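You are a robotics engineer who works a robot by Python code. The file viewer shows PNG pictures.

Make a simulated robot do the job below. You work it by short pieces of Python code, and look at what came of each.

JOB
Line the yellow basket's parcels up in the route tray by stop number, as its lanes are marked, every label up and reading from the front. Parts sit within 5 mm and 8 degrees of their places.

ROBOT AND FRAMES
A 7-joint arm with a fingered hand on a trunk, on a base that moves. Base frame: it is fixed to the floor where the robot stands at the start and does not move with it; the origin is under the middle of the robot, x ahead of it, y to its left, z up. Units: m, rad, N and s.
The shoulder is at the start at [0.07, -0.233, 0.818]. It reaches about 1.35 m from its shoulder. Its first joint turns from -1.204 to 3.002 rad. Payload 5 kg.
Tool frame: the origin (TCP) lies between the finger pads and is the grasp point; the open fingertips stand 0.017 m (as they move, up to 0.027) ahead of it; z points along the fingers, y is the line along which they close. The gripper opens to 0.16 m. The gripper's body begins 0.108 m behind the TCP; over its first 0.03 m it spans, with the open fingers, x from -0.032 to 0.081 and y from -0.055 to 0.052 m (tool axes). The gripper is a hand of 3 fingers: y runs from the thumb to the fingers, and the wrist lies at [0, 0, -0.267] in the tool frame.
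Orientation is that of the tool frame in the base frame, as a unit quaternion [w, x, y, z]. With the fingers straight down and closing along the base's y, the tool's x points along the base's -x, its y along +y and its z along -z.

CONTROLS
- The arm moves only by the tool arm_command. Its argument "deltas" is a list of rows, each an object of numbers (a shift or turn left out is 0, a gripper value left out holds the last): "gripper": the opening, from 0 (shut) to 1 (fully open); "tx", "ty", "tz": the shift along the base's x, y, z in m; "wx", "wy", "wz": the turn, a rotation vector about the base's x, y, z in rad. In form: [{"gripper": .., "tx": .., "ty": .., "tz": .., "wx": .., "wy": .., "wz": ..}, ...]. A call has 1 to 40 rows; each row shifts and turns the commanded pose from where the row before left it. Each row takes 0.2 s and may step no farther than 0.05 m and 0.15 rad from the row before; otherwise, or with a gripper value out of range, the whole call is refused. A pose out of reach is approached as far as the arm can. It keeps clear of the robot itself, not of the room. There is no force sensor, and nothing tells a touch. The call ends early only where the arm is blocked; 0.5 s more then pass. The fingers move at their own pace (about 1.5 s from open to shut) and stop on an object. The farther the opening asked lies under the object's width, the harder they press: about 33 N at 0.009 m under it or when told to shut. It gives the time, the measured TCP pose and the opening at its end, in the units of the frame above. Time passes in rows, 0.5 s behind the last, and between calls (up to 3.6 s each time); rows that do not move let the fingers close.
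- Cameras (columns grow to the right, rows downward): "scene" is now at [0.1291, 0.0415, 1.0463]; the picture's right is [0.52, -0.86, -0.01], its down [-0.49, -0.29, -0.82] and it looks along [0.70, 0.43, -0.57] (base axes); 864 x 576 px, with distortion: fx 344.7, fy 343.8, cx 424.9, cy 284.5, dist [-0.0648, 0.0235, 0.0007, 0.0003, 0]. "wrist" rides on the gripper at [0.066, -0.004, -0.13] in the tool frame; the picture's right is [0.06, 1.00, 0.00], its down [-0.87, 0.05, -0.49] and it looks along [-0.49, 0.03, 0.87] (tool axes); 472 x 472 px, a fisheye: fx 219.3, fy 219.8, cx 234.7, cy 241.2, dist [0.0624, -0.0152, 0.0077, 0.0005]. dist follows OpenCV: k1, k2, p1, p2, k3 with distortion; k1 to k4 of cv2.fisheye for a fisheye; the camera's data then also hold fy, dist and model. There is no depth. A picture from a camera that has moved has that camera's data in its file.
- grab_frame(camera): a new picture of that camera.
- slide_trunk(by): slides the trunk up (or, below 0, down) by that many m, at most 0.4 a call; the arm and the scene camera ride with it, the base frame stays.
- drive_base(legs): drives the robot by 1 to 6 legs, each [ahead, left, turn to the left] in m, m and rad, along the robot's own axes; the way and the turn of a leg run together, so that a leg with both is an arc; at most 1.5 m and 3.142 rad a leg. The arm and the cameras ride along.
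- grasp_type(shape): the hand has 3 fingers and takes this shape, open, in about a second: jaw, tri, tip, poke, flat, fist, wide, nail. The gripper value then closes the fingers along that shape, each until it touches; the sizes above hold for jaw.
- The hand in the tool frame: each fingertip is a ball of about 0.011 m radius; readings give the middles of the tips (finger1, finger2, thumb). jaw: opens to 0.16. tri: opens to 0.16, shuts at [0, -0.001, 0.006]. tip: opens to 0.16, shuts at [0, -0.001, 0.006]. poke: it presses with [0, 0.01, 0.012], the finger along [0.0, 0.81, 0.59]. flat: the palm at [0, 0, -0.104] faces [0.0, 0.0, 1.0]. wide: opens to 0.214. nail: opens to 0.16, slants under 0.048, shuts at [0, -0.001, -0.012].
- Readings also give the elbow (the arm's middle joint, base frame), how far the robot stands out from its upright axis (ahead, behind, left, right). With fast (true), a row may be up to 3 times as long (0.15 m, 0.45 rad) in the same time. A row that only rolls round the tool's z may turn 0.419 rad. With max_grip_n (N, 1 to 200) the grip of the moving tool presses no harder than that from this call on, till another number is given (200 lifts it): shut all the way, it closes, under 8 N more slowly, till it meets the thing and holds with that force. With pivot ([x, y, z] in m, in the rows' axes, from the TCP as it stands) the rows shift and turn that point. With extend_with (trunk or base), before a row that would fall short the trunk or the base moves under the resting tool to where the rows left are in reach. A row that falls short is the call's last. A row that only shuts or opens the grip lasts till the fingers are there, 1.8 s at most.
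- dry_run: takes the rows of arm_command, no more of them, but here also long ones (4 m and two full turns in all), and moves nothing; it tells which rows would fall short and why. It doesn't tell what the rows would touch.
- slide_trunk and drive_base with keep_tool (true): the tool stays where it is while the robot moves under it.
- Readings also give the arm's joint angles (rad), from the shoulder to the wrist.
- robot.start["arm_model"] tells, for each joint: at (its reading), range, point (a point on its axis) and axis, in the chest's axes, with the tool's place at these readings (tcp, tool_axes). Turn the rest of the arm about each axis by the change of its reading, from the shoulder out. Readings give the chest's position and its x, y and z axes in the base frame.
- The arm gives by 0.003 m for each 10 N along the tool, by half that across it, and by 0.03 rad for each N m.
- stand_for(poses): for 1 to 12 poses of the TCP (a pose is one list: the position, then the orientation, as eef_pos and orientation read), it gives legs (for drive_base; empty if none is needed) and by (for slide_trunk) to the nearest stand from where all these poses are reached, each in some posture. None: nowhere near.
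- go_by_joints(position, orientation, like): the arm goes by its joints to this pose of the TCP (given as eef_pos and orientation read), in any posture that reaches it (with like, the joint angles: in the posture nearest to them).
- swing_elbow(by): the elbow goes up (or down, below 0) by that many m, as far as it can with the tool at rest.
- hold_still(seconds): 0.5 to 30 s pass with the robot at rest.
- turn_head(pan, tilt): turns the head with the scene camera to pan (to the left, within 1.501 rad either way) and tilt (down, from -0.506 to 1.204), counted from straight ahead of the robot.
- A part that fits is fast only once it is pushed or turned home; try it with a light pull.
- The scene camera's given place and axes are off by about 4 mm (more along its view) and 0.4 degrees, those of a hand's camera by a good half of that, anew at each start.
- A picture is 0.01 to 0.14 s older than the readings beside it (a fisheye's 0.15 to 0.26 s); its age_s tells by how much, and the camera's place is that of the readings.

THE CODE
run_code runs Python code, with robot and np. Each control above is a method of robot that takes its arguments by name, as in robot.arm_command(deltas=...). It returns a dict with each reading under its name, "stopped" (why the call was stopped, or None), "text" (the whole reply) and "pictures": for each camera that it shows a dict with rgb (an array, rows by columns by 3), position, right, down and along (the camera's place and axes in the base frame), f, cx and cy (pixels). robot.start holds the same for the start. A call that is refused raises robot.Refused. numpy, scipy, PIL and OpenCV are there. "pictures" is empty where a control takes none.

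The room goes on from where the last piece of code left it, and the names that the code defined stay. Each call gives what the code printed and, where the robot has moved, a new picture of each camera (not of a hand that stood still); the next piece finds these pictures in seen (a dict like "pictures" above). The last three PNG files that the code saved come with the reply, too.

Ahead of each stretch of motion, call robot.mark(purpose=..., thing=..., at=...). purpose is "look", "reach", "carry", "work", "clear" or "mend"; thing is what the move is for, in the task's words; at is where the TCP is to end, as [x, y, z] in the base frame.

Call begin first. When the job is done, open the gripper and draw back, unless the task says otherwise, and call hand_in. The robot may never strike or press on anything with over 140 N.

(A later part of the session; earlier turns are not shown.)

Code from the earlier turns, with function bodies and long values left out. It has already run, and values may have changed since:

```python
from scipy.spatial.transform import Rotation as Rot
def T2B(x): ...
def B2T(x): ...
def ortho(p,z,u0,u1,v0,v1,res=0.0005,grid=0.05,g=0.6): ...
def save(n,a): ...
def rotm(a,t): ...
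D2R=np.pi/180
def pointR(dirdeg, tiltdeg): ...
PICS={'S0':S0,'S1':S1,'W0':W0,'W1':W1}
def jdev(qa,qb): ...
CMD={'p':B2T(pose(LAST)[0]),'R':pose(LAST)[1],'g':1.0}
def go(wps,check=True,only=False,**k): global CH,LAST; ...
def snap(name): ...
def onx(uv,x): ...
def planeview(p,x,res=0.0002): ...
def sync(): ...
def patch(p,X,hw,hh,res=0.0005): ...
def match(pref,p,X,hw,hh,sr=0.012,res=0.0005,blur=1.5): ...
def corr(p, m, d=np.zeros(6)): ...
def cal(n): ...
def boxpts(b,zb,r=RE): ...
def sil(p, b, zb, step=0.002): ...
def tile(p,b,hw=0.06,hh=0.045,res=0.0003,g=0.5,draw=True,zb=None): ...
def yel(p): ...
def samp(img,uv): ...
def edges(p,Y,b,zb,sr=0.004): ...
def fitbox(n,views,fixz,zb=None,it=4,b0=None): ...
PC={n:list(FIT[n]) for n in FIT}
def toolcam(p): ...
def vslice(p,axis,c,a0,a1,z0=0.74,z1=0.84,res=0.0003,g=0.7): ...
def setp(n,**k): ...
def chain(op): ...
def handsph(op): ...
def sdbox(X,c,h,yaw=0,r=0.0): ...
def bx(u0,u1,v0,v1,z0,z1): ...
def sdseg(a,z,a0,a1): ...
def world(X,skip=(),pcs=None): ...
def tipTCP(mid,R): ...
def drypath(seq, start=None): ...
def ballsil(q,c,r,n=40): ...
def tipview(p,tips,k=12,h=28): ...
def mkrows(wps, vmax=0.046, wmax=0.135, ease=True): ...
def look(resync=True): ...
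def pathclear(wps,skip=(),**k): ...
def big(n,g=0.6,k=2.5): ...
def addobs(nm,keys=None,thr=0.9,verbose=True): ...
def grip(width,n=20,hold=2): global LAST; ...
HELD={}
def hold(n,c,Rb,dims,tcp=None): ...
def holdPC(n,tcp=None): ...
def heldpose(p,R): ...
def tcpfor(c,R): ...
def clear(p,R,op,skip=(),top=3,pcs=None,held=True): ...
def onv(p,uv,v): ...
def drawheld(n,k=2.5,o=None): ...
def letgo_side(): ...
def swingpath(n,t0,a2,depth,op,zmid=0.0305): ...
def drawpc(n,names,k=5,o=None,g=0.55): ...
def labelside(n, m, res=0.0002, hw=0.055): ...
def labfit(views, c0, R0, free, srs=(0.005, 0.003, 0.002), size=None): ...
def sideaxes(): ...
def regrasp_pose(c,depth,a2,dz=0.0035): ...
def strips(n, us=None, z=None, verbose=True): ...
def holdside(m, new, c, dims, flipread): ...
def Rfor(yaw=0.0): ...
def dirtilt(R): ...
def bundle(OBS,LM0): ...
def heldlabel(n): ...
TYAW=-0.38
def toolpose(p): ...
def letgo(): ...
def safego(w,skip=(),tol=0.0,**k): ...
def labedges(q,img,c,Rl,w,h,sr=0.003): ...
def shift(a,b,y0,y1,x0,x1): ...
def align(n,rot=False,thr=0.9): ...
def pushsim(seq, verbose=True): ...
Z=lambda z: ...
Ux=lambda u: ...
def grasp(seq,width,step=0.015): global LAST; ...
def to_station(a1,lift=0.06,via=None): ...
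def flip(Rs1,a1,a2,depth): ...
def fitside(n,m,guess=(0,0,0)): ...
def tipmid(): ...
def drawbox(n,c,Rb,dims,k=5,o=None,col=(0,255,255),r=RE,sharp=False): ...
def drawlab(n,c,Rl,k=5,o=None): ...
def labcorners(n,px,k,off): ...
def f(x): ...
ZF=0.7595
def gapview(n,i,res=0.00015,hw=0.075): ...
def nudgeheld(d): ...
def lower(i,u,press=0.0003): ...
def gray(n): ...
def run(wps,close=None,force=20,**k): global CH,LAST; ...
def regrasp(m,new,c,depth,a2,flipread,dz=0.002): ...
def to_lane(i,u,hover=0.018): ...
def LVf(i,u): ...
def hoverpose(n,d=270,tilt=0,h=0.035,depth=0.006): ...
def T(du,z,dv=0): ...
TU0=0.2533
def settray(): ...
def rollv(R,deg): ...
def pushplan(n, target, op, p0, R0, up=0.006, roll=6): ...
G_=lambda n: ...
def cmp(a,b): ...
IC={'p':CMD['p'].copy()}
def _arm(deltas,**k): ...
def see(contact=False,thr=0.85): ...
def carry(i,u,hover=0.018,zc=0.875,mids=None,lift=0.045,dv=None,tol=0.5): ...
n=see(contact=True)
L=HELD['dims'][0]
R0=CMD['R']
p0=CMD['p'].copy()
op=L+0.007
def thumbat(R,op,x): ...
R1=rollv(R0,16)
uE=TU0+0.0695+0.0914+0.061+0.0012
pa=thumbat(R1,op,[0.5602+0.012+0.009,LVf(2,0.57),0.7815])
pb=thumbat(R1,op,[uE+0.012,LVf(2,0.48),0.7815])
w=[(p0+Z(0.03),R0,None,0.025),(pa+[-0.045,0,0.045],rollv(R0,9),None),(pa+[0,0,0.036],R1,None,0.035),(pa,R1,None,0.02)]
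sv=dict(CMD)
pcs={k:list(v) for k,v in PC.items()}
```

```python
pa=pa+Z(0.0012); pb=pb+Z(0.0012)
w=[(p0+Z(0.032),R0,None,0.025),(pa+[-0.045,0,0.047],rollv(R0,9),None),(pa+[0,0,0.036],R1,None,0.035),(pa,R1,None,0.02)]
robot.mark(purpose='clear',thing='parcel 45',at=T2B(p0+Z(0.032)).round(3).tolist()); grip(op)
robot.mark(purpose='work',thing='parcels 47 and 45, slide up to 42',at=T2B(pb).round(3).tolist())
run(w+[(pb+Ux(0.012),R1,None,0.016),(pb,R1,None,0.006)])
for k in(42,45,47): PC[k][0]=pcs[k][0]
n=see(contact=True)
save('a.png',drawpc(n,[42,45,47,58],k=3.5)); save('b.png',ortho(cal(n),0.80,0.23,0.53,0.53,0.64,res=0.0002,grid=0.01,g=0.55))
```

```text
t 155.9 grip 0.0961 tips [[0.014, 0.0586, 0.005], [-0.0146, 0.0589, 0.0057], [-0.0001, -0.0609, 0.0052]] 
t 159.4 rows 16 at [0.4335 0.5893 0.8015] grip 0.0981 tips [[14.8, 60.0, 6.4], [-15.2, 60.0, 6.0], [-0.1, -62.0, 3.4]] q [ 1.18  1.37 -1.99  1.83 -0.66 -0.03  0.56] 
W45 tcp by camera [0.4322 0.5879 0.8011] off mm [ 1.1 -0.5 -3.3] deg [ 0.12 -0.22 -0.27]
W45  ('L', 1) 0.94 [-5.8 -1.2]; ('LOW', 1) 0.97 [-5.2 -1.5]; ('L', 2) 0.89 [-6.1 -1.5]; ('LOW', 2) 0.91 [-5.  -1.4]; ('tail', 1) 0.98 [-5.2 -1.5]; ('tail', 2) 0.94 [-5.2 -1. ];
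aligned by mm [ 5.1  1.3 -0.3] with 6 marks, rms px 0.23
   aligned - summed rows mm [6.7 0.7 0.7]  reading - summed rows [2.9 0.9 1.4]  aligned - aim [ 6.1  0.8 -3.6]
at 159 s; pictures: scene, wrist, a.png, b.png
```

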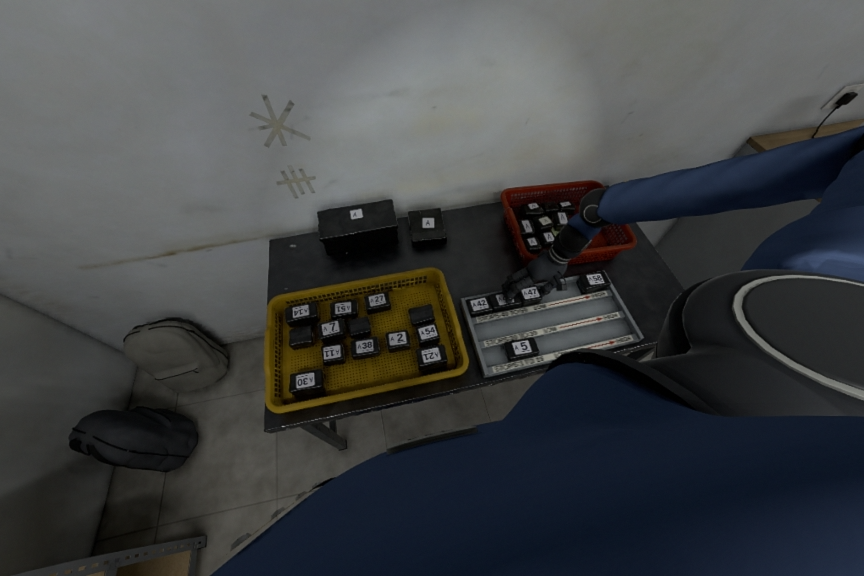

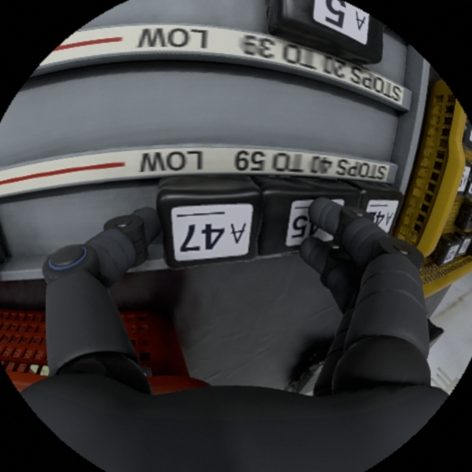

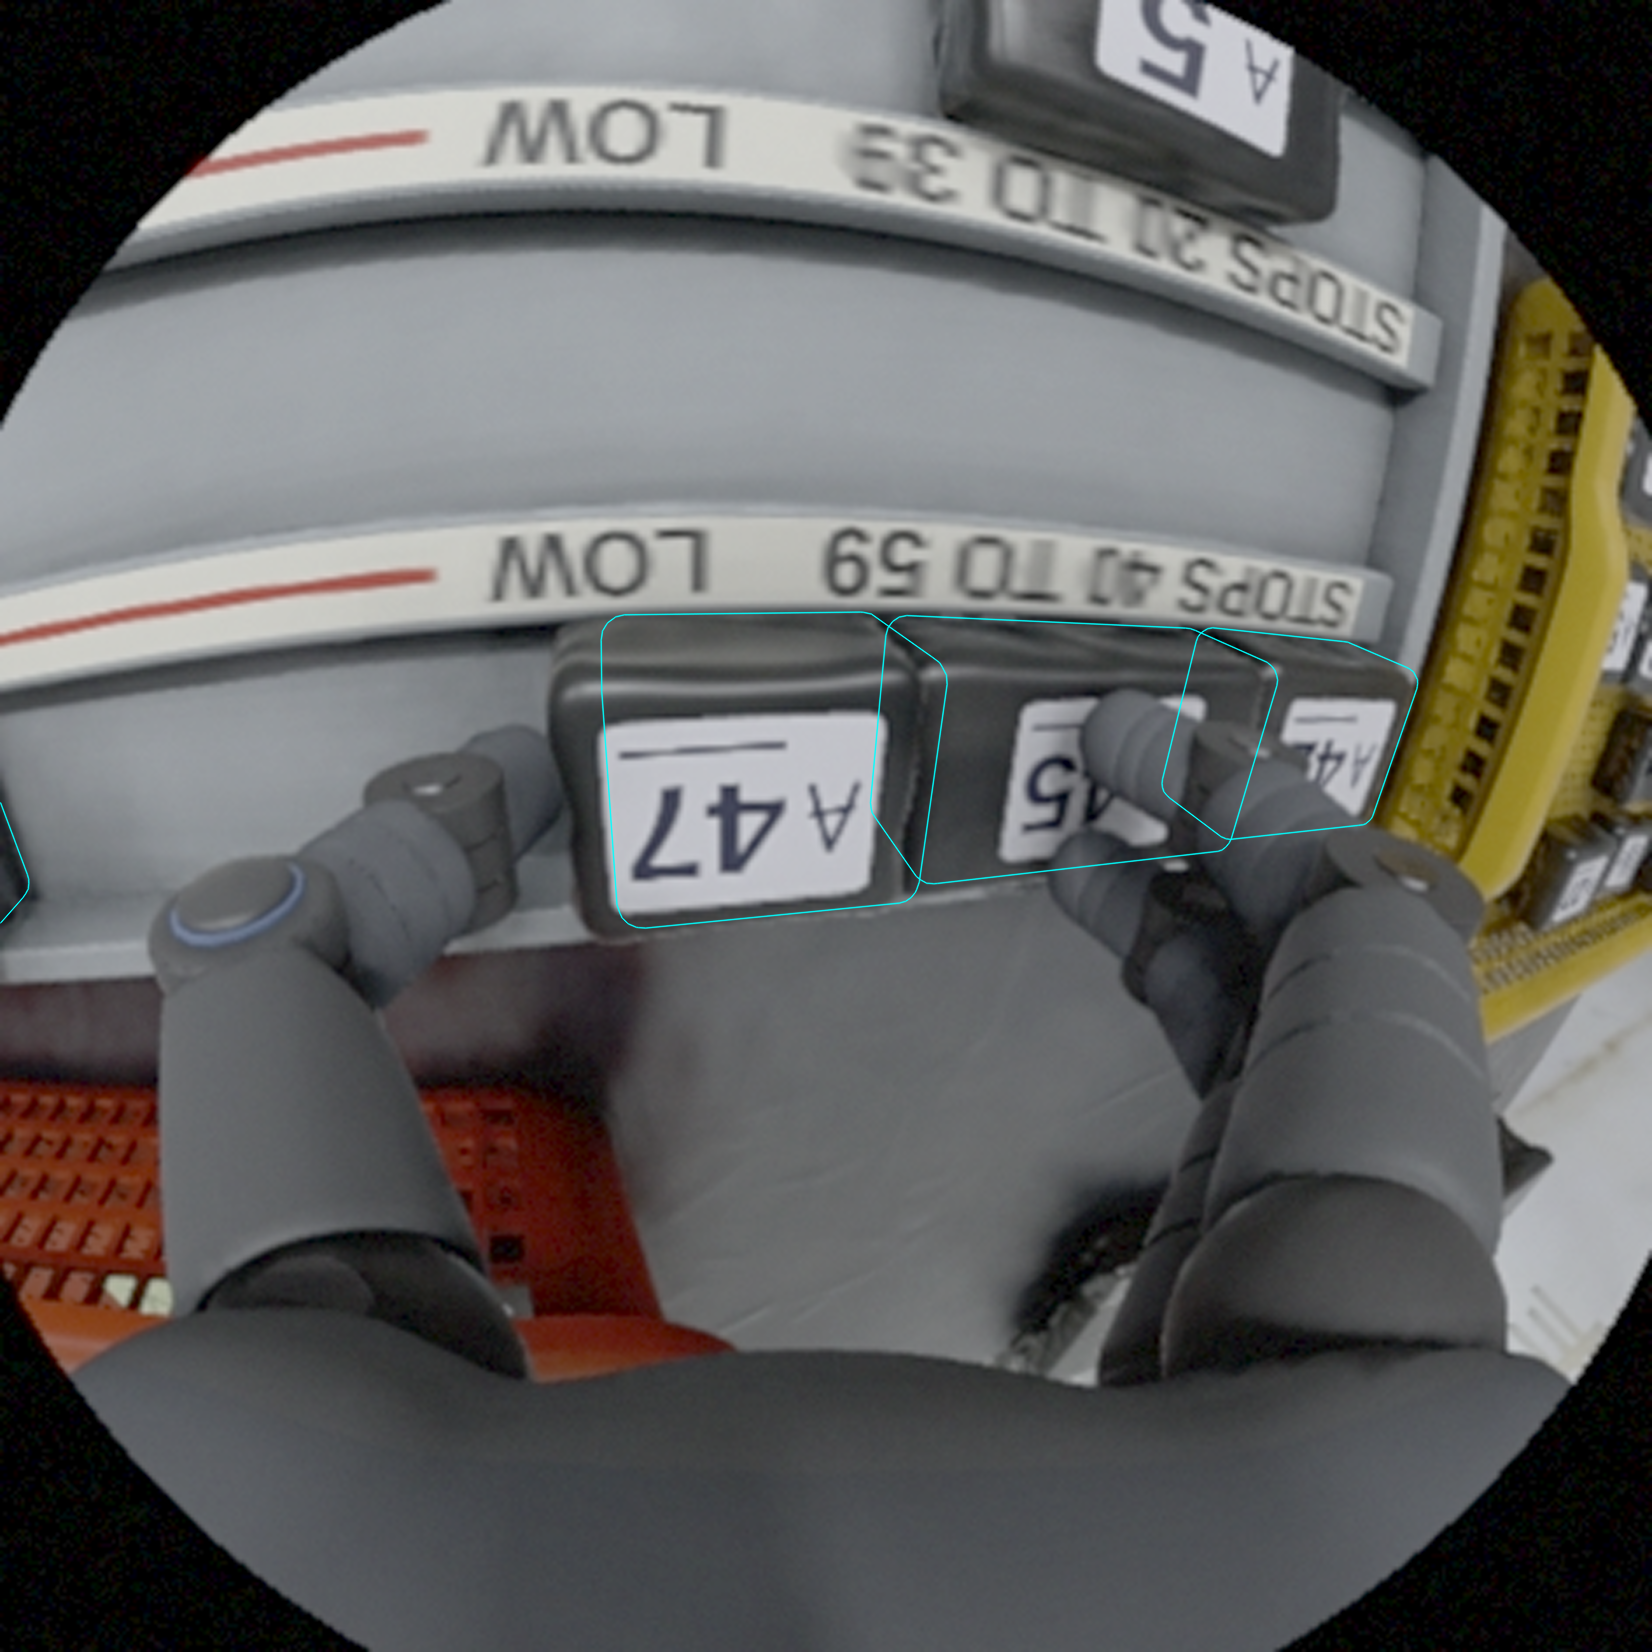

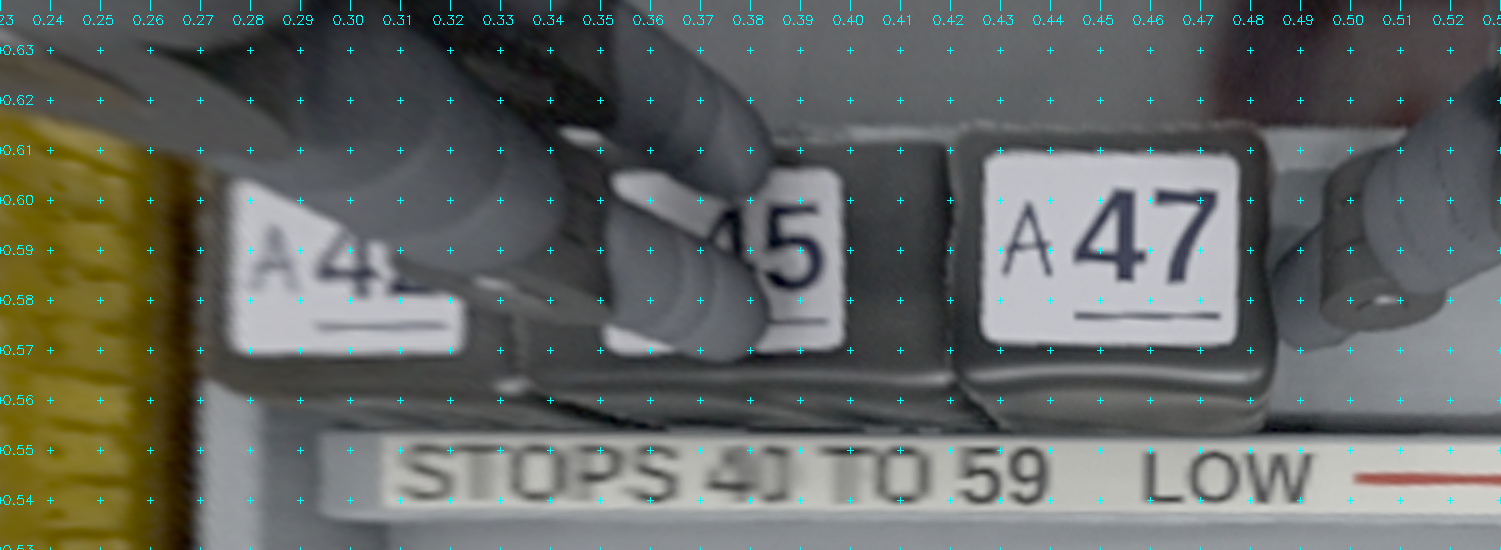

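```python
def labpos(n,m,sig=(.004,.004,.0005,.005,.005,.06,1e-5,1e-5)):
    b=PC[m]; c,Rl,w,h,nn=labfit([n] if isinstance(n,str) else n,[b[0],b[1],b[5]+0.0006],rotm([0,0,1],b[2]*D2R),sig,srs=(0.005,0.003,0.0015))
    print(m,'label',c.round(4),'turn',(Rot.from_matrix(Rl).as_rotvec()/D2R).round(1),nn); return c,Rl
setp(47,u=0.4529); setp(45,u=0.3735); setp(42,u=0.290)
for m in(42,45,47): labpos('W45',m)
run([(CMD['p']+Ux(-0.0045),R1,None,0.005)]); n=see(contact=True)
for m in(42,45,47): labpos(n,m)
save('b.png',ortho(cal(n),0.80,0.23,0.53,0.53,0.64,res=0.0002,grid=0.01,g=0.55))
```

```text
42 label [0.2903 0.59   0.7935] turn [-0.1 -0.2 -0.1] [[2, 8, 0, 12]]
45 label [0.3727 0.5889 0.7978] turn [0.  0.  1.4] [[12, 1, 6, 7]]
47 label [0.4529 0.5877 0.8049] turn [ 0.1  0.  -0.9] [[12, 12, 12, 12]]
t 160.1 rows 1 at [0.4297 0.5896 0.802 ] grip 0.0992 tips [[14.8, 60.0, 6.4], [-15.2, 60.0, 6.0], [-0.3, -65.4, 5.3]] q [ 1.18  1.37 -1.98  1.83 -0.66 -0.04  0.57] 
W46 tcp by camera [0.4285 0.5877 0.8008] off mm [ 1.8 -0.6 -3.6] deg [ 0.13 -0.45 -0.23]
W46  ('lab', 27) 0.86 [ 1.3 -2.8]; ('L', 1) 0.94 [-1.2 -1.2]; ('LOW', 1) 0.97 [-1.3 -1.1]; ('L', 2) 0.89 [-1.4 -1.8]; ('LOW', 2) 0.90 [-1.3 -1.1]; ('tail', 1) 0.98 [-1.4 -1.1]; ('tail', 2) 0.94 [-1.6 -0.8];
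aligned by mm [1.5 1.1 0.1] with 7 marks, rms px 0.21
   aligned - summed rows mm [3.9 0.4 0.9]  reading - summed rows [3.5 1.1 1.9]  aligned - aim [ 3.3  0.5 -3.5]
42 label [0.2897 0.5899 0.7937] turn [-0.1 -0.   0.7] [[2, 10, 0, 12]]
45 label [0.3705 0.5889 0.7977] turn [ 0.  -0.1  1.1] [[12, 1, 5, 6]]
47 label [0.4508 0.5872 0.805 ] turn [ 0.1  0.  -1.3] [[12, 12, 12, 12]]
at 160 s; pictures: scene, wrist, b.png
```

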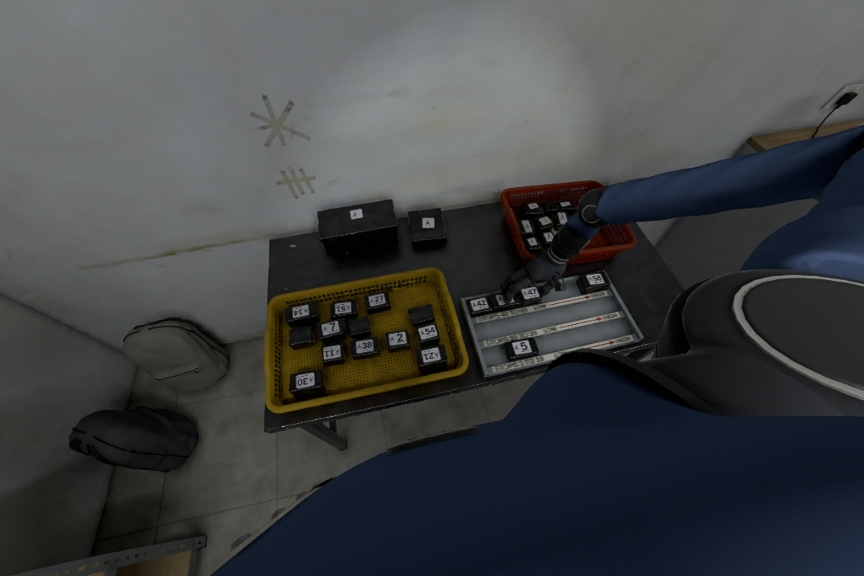

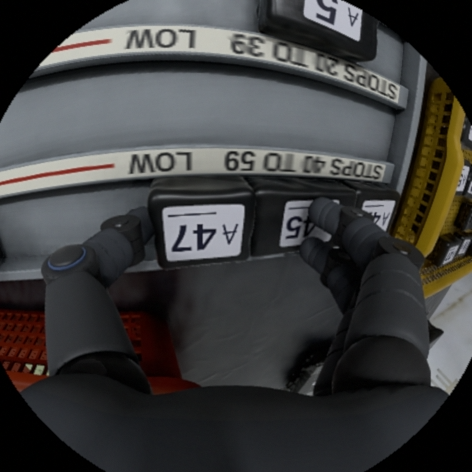

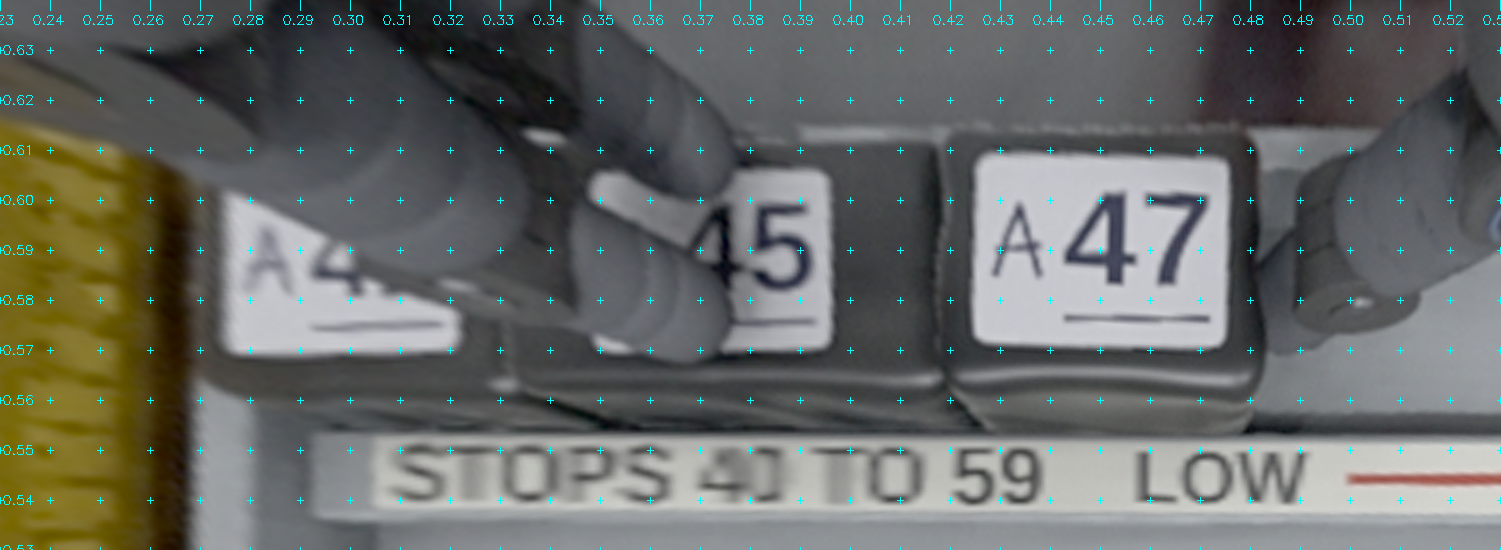

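```python
setp(42,u=0.2892,v=0.589,L=0.0716); setp(45,u=0.3717,v=0.5888,L=0.0935); setp(47,u=0.4503,v=0.5875,L=0.0635,top=0.8043); setp(5,L=0.0908); setp(58,L=0.087)
setp('U3',u=0.1088,v=0.606,L=0.071,yaw=2.3,top=0.783)
CMD['p']=IC['p']+[0.0005,0.0004,0.0006]
b=PC['U3']; L=b[3]; Rp=pointR(270+b[2],15); opn=L+0.022; pg=tipTCP([b[0]-0.0085,b[1]+0.0035,b[5]-0.0095],Rp)
print('at grasp',clear(pg,Rp,opn,top=5),clear(pg,Rp,L,skip=('U3',),top=3))
p0=CMD['p'].copy()
w=[(p0+[0.008,0,0.012],R1,None,0.02),(p0+[0.004,0,0.05],rollv(R0,12),None,0.04),(p0+[-0.08,0.005,0.075],pointR(270.5,4),None),(pg+[0.03,0.01,0.092],Rp,opn),(pg+[0,0,0.065],Rp,opn),(pg+Z(0.045),Rp,None,0.025)]
robot.mark(purpose='reach',thing='label-down parcel',at=T2B(pg).round(3).tolist())
safego(w,tol=3); n=see(thr=0.9)
save('a.png',drawpc(n,['U3',54,27,2],k=3.5)); save('c.png',ortho(cal(n),0.783,0.0,0.22,0.54,0.68,res=0.00018,grid=0.01,g=0.5))
```

```text
at grasp [(2.4, 'U3', 'th0'), (2.5, 'wall', 'th0'), (3.9, 'hanR', 'th1'), (4.9, 'rimR', 'th1'), (5.4, 'bfloor', 'f20')] [(5.4, 'bfloor', 'f20'), (6.3, 'hanR', 'th1'), (8.4, 'table', 'f20')]
clear ([(-6.2, 47, 'th0', 0), (9.0, 45, 'f20', 0), (13.4, 'trayfloor', 'th0', 0), (15.4, 'hanR', 'th0', 10)], 11)
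Traceback (most recent call last):
  File "code80", line 9, in <module>
    safego(w,tol=3); n=see(thr=0.9)
    ~~~~~~^^^^^^^^^
  File "code40", line 6, in safego
    assert pc[0][0][0]>=-tol,'model says it touches'
           ^^^^^^^^^^^^^^^^^
AssertionError: model says it touches
at 160 s; pictures: none, as the robot has not moved
```

```python
w=[(p0+[0.012,0,0.004],R1,None,0.02),(p0+[0.008,0,0.05],rollv(R0,12),None,0.04)]+w[2:]
print(pathclear(w,skip=(47,)))
go(w); n=see(thr=0.9)
save('a.png',drawpc(n,['U3',54,27,2],k=3.5)); save('c.png',ortho(cal(n),0.783,0.0,0.22,0.54,0.68,res=0.00018,grid=0.01,g=0.5))
```

```text
([(5.0, 45, 'f20', 0), (9.4, 'trayfloor', 'th0', 0), (15.4, 'hanR', 'th0', 11), (16.7, 'back', 'th0', 0)], 12)
t 163.0 rows 12 at [0.1015 0.6116 0.8249] err mm [1.3 0.6 0.8] deg [ 0.2 -0.   0.1] grip 0.0925 q [ 1.28  0.7  -1.92  1.77 -1.18 -0.08  1.21] elbow [0.46 0.6  1.38] 
W47 tcp by camera [0.1008 0.61   0.8244] off mm [ 0.5 -1.   0.3] deg [ 0.17 -0.02  0.08]
W47  ('lab', 7) 0.95 [ 3.6 -0.4]; ('lab', 38) 0.98 [3.1 0.2]; ('lab', 2) 0.97 [2.2 0.3]; ('lab', 54) 0.96 [0.9 0.3]; ('L', 1) 0.97 [-3.1  1.9];
aligned by mm [-0.9  0.3  2.1] with 5 marks, rms px 0.44
   aligned - summed rows mm [ 0.1 -0.3  3.1]  reading - summed rows [1.8 1.  1.4]  aligned - aim [-0.4 -0.7  2.5]
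at 163 s; pictures: scene, wrist, a.png, c.png
```

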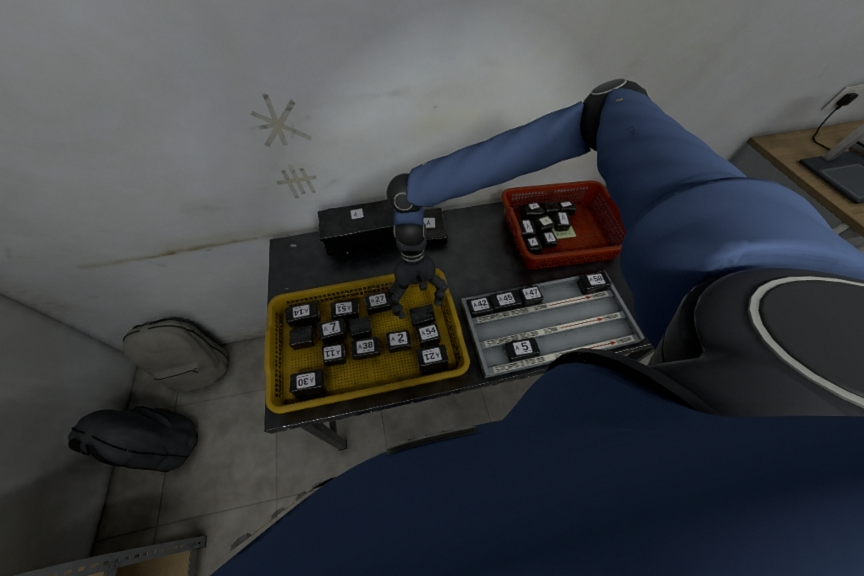

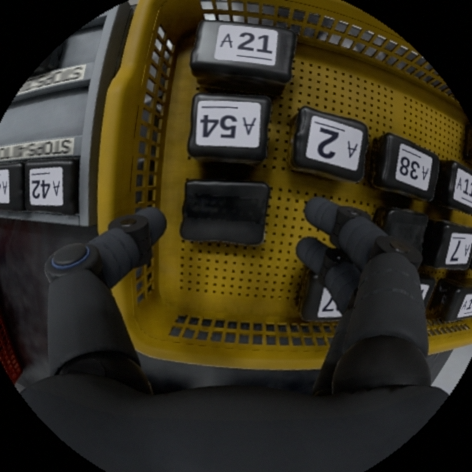

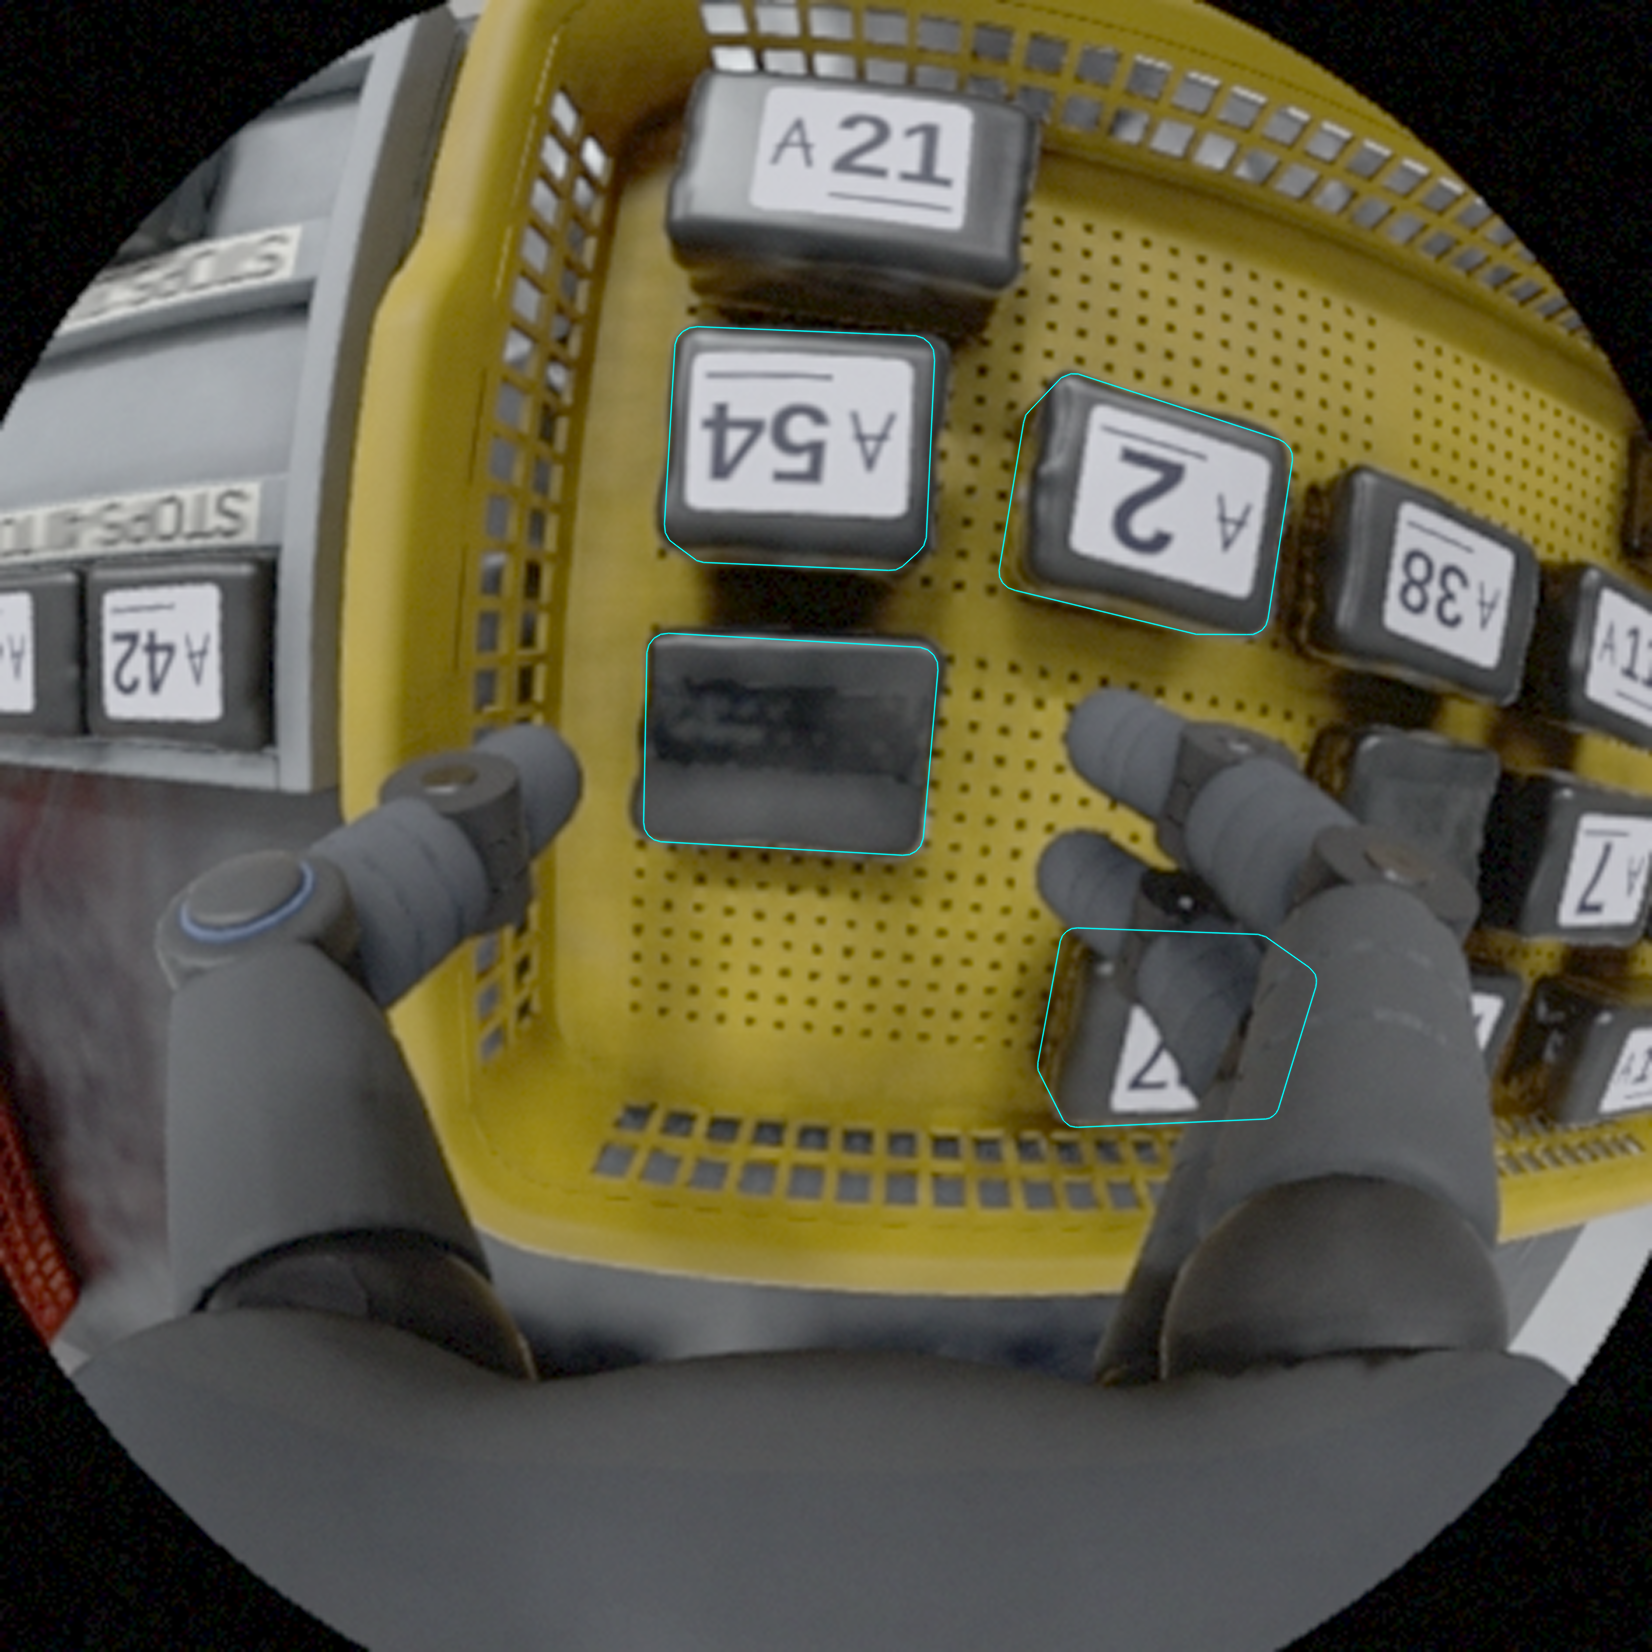

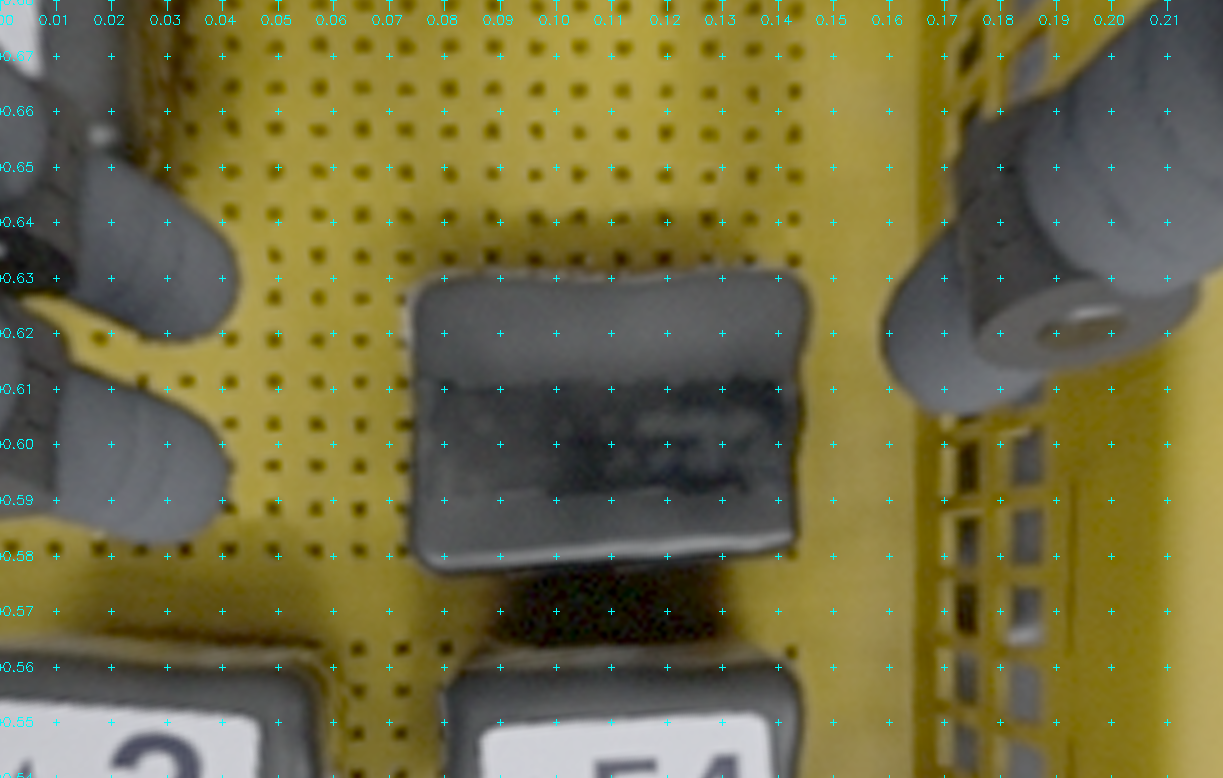

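```python
V=lambda ns:[(cal(n),yel(PICS[n]),0.5) for n in ns]
for m,ns,fz in(('U3',['W36','W41','W42','W47'],False),(54,['W36','W37','W47'],True),(2,['W36','W37','W47'],True),(38,['W36','W37'],True),(27,['W36','W37'],True),(21,['W47'],True)):
    b,sd,k=fitbox(m,V(ns),fz); print(m,np.round(PC[m],4),'->',b.round(4),(sd*[1000,1000,1,1000,1000,1000]).round(1),k)
```

```text
U3 [0.1088 0.606  2.3    0.071  0.052  0.783 ] -> [0.1089 0.6072 0.0987 0.0758 0.056  0.7782] [0.1 0.2 0.3 0.4 0.4 0.6] 227
54 [0.1127 0.5343 3.     0.059  0.052  0.7947] -> [0.1115 0.5345 1.9198 0.0621 0.0524 0.7946] [0.2 0.2 0.6 0.4 0.3 0.2] 117
2 [ 0.0234  0.5355 -3.5     0.0655  0.052   0.7907] -> [ 0.0237  0.5352 -1.1656  0.0675  0.0535  0.7907] [0.2 0.2 0.4 0.3 0.4 0.2] 171
38 [-0.0734  0.5354 -2.9     0.077   0.052   0.7849] -> [-0.0733  0.5357 -3.5645  0.077   0.0535  0.7849] [4.  0.3 0.4 5.  0.3 0.2] 81
27 [-0.0152  0.6785  2.      0.0745  0.052   0.7886] -> [-0.0146  0.6779  1.2221  0.0776  0.0529  0.7886] [0.2 0.7 0.6 0.4 1.2 0.2] 74
21 [ 0.1062  0.4632 -0.5     0.0815  0.052   0.7967] -> [ 0.1067  0.4585 -2.2443  0.0835  0.0536  0.7968] [0.3 0.6 0.7 0.6 1.2 0.2] 51
at 163 s; pictures: none, as the robot has not moved
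```

```python
setp('U3',u=0.1091,v=0.6057,L=0.0722,yaw=1.2,top=0.7835,D=0.053)
setp(54,u=0.1115,v=0.5345,L=0.0615,yaw=2.3,D=0.0527); setp(2,u=0.0237,v=0.5353,L=0.067,yaw=-2,D=0.053); setp(27,u=-0.0148,v=0.678,L=0.0768,yaw=1.5,D=0.053); setp(21,u=0.1065,v=0.4605,L=0.083,yaw=-1.5,D=0.053); setp(38,L=0.0785,D=0.053)
b=PC['U3']; L=b[3]; Rp=pointR(270+b[2],15); pg=tipTCP([b[0]-0.0082,b[1]+0.0035,b[5]-0.0095],Rp); opn=CMD['g']*0.16
print('at grasp',clear(pg,Rp,opn,top=5))
robot.mark(purpose='reach',thing='label-down parcel',at=T2B(pg).round(3).tolist())
r=run([(pg+Z(0.022),Rp,None,0.02),(pg,Rp,None,0.009)],close=L-0.011)
PC['U3'][0]-=0.0082; n=see(thr=0.9); holdPC('U3')
save('a.png',drawheld(n,3.5))
```

```text
at grasp [(2.0, 'wall', 'th0'), (2.1, 'U3', 'th0'), (3.1, 'hanR', 'th1'), (4.2, 'rimR', 'th1'), (5.9, 'bfloor', 'f20')]
t 165.4 rows 8 at [0.1023 0.6126 0.7773] grip 0.0681 tips [[15.4, 44.5, 5.6], [-15.1, 45.0, 5.8], [-0.3, -45.9, 3.5]] q [ 1.22  0.68 -1.92  1.69 -1.14 -0.1   1.17] 
W48 tcp by camera [0.1022 0.6119 0.7779] off mm [ 1.4  1.2 -1.7] deg [0.23 0.11 0.14]
W48  ('lab', 51) 0.93 [-0.3  1.7]; ('lab', 38) 0.92 [0.4 0.6]; ('lab', 2) 0.94 [1.1 0.6]; ('lab', 54) 0.91 [1.7 0.6];
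aligned by mm [-1.5 -0.9 -0.8] with 4 marks, rms px 0.09
   aligned - summed rows mm [-0.1 -0.1  0.5]  reading - summed rows [1.5 1.6 0.8]  aligned - aim [-0.2  0.2 -2.6]
held U3 centre in tool mm [ 2.8 -0.1  9.8] dims [0.0722 0.053  0.0305]
at 165 s; pictures: scene, wrist, a.png
```

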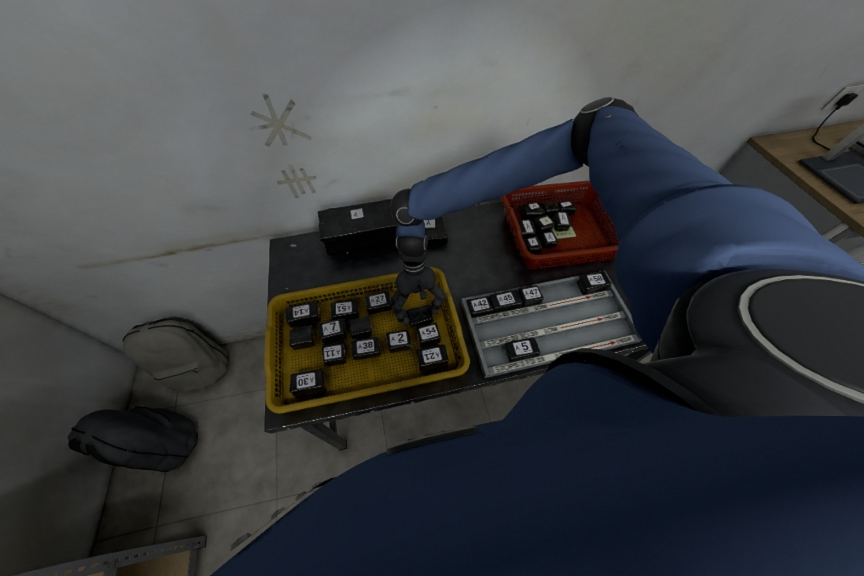

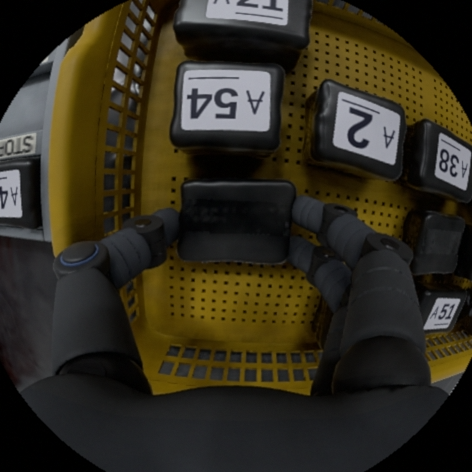

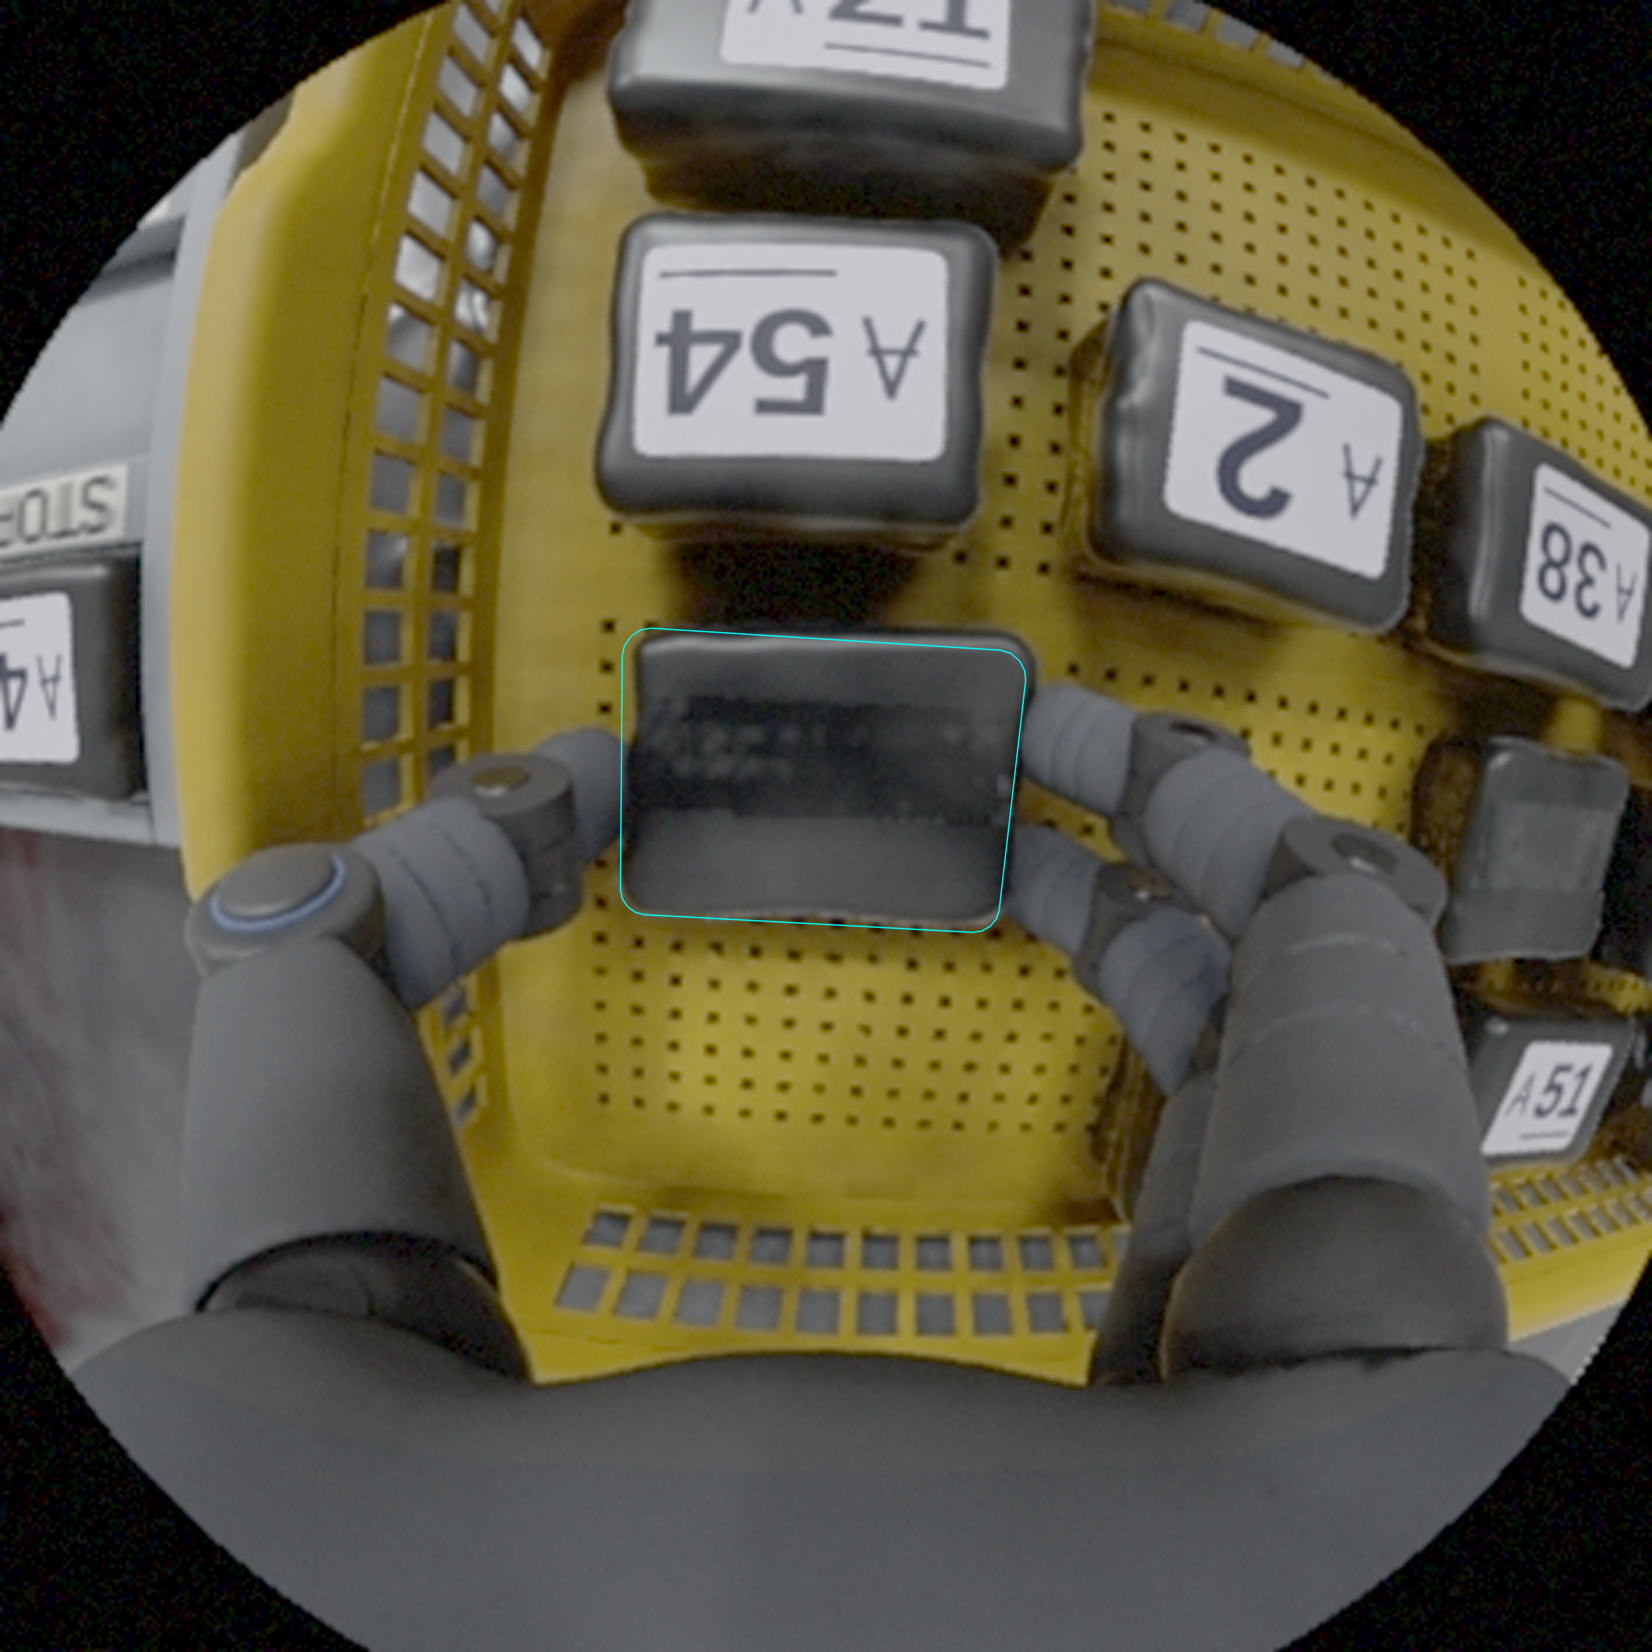

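```python
nudgeheld([-0.0006,-0.001,0])
Rs1,n=to_station(15); print('summed rows',(toolpose(n)[0]-IC['p']).round(4))
save('a.png',drawheld(n,2.5))
```

```text
fingers at rest: [(5.7, 'table', 'f10'), (80.3, 'endR', 'f20')]
clear ([(6.5, 'bfloor', 'held', 0), (8.9, 'hanR', 'th1', 0), (9.5, 'table', 'held', 0), (12.1, 'rimR', 'th1', 0)], 25)
t 174.2 rows 25 at [0.8668 0.4062 0.7973] err mm [ 3.2 -1.   0.5] deg [ 0.1  0.1 -0.3] grip 0.0679 q [-0.35  0.9  -0.2   0.32  0.75  1.75 -0.13] elbow [0.65 0.12 1.17] 
W49 tcp by camera [0.8668 0.4053 0.7964] off mm [ 3.2 -1.9 -0.3] deg [ 0.17  0.28 -0.37]
summed rows [ 0.0031 -0.0019  0.0002]
at 174 s; pictures: scene, wrist, a.png
```

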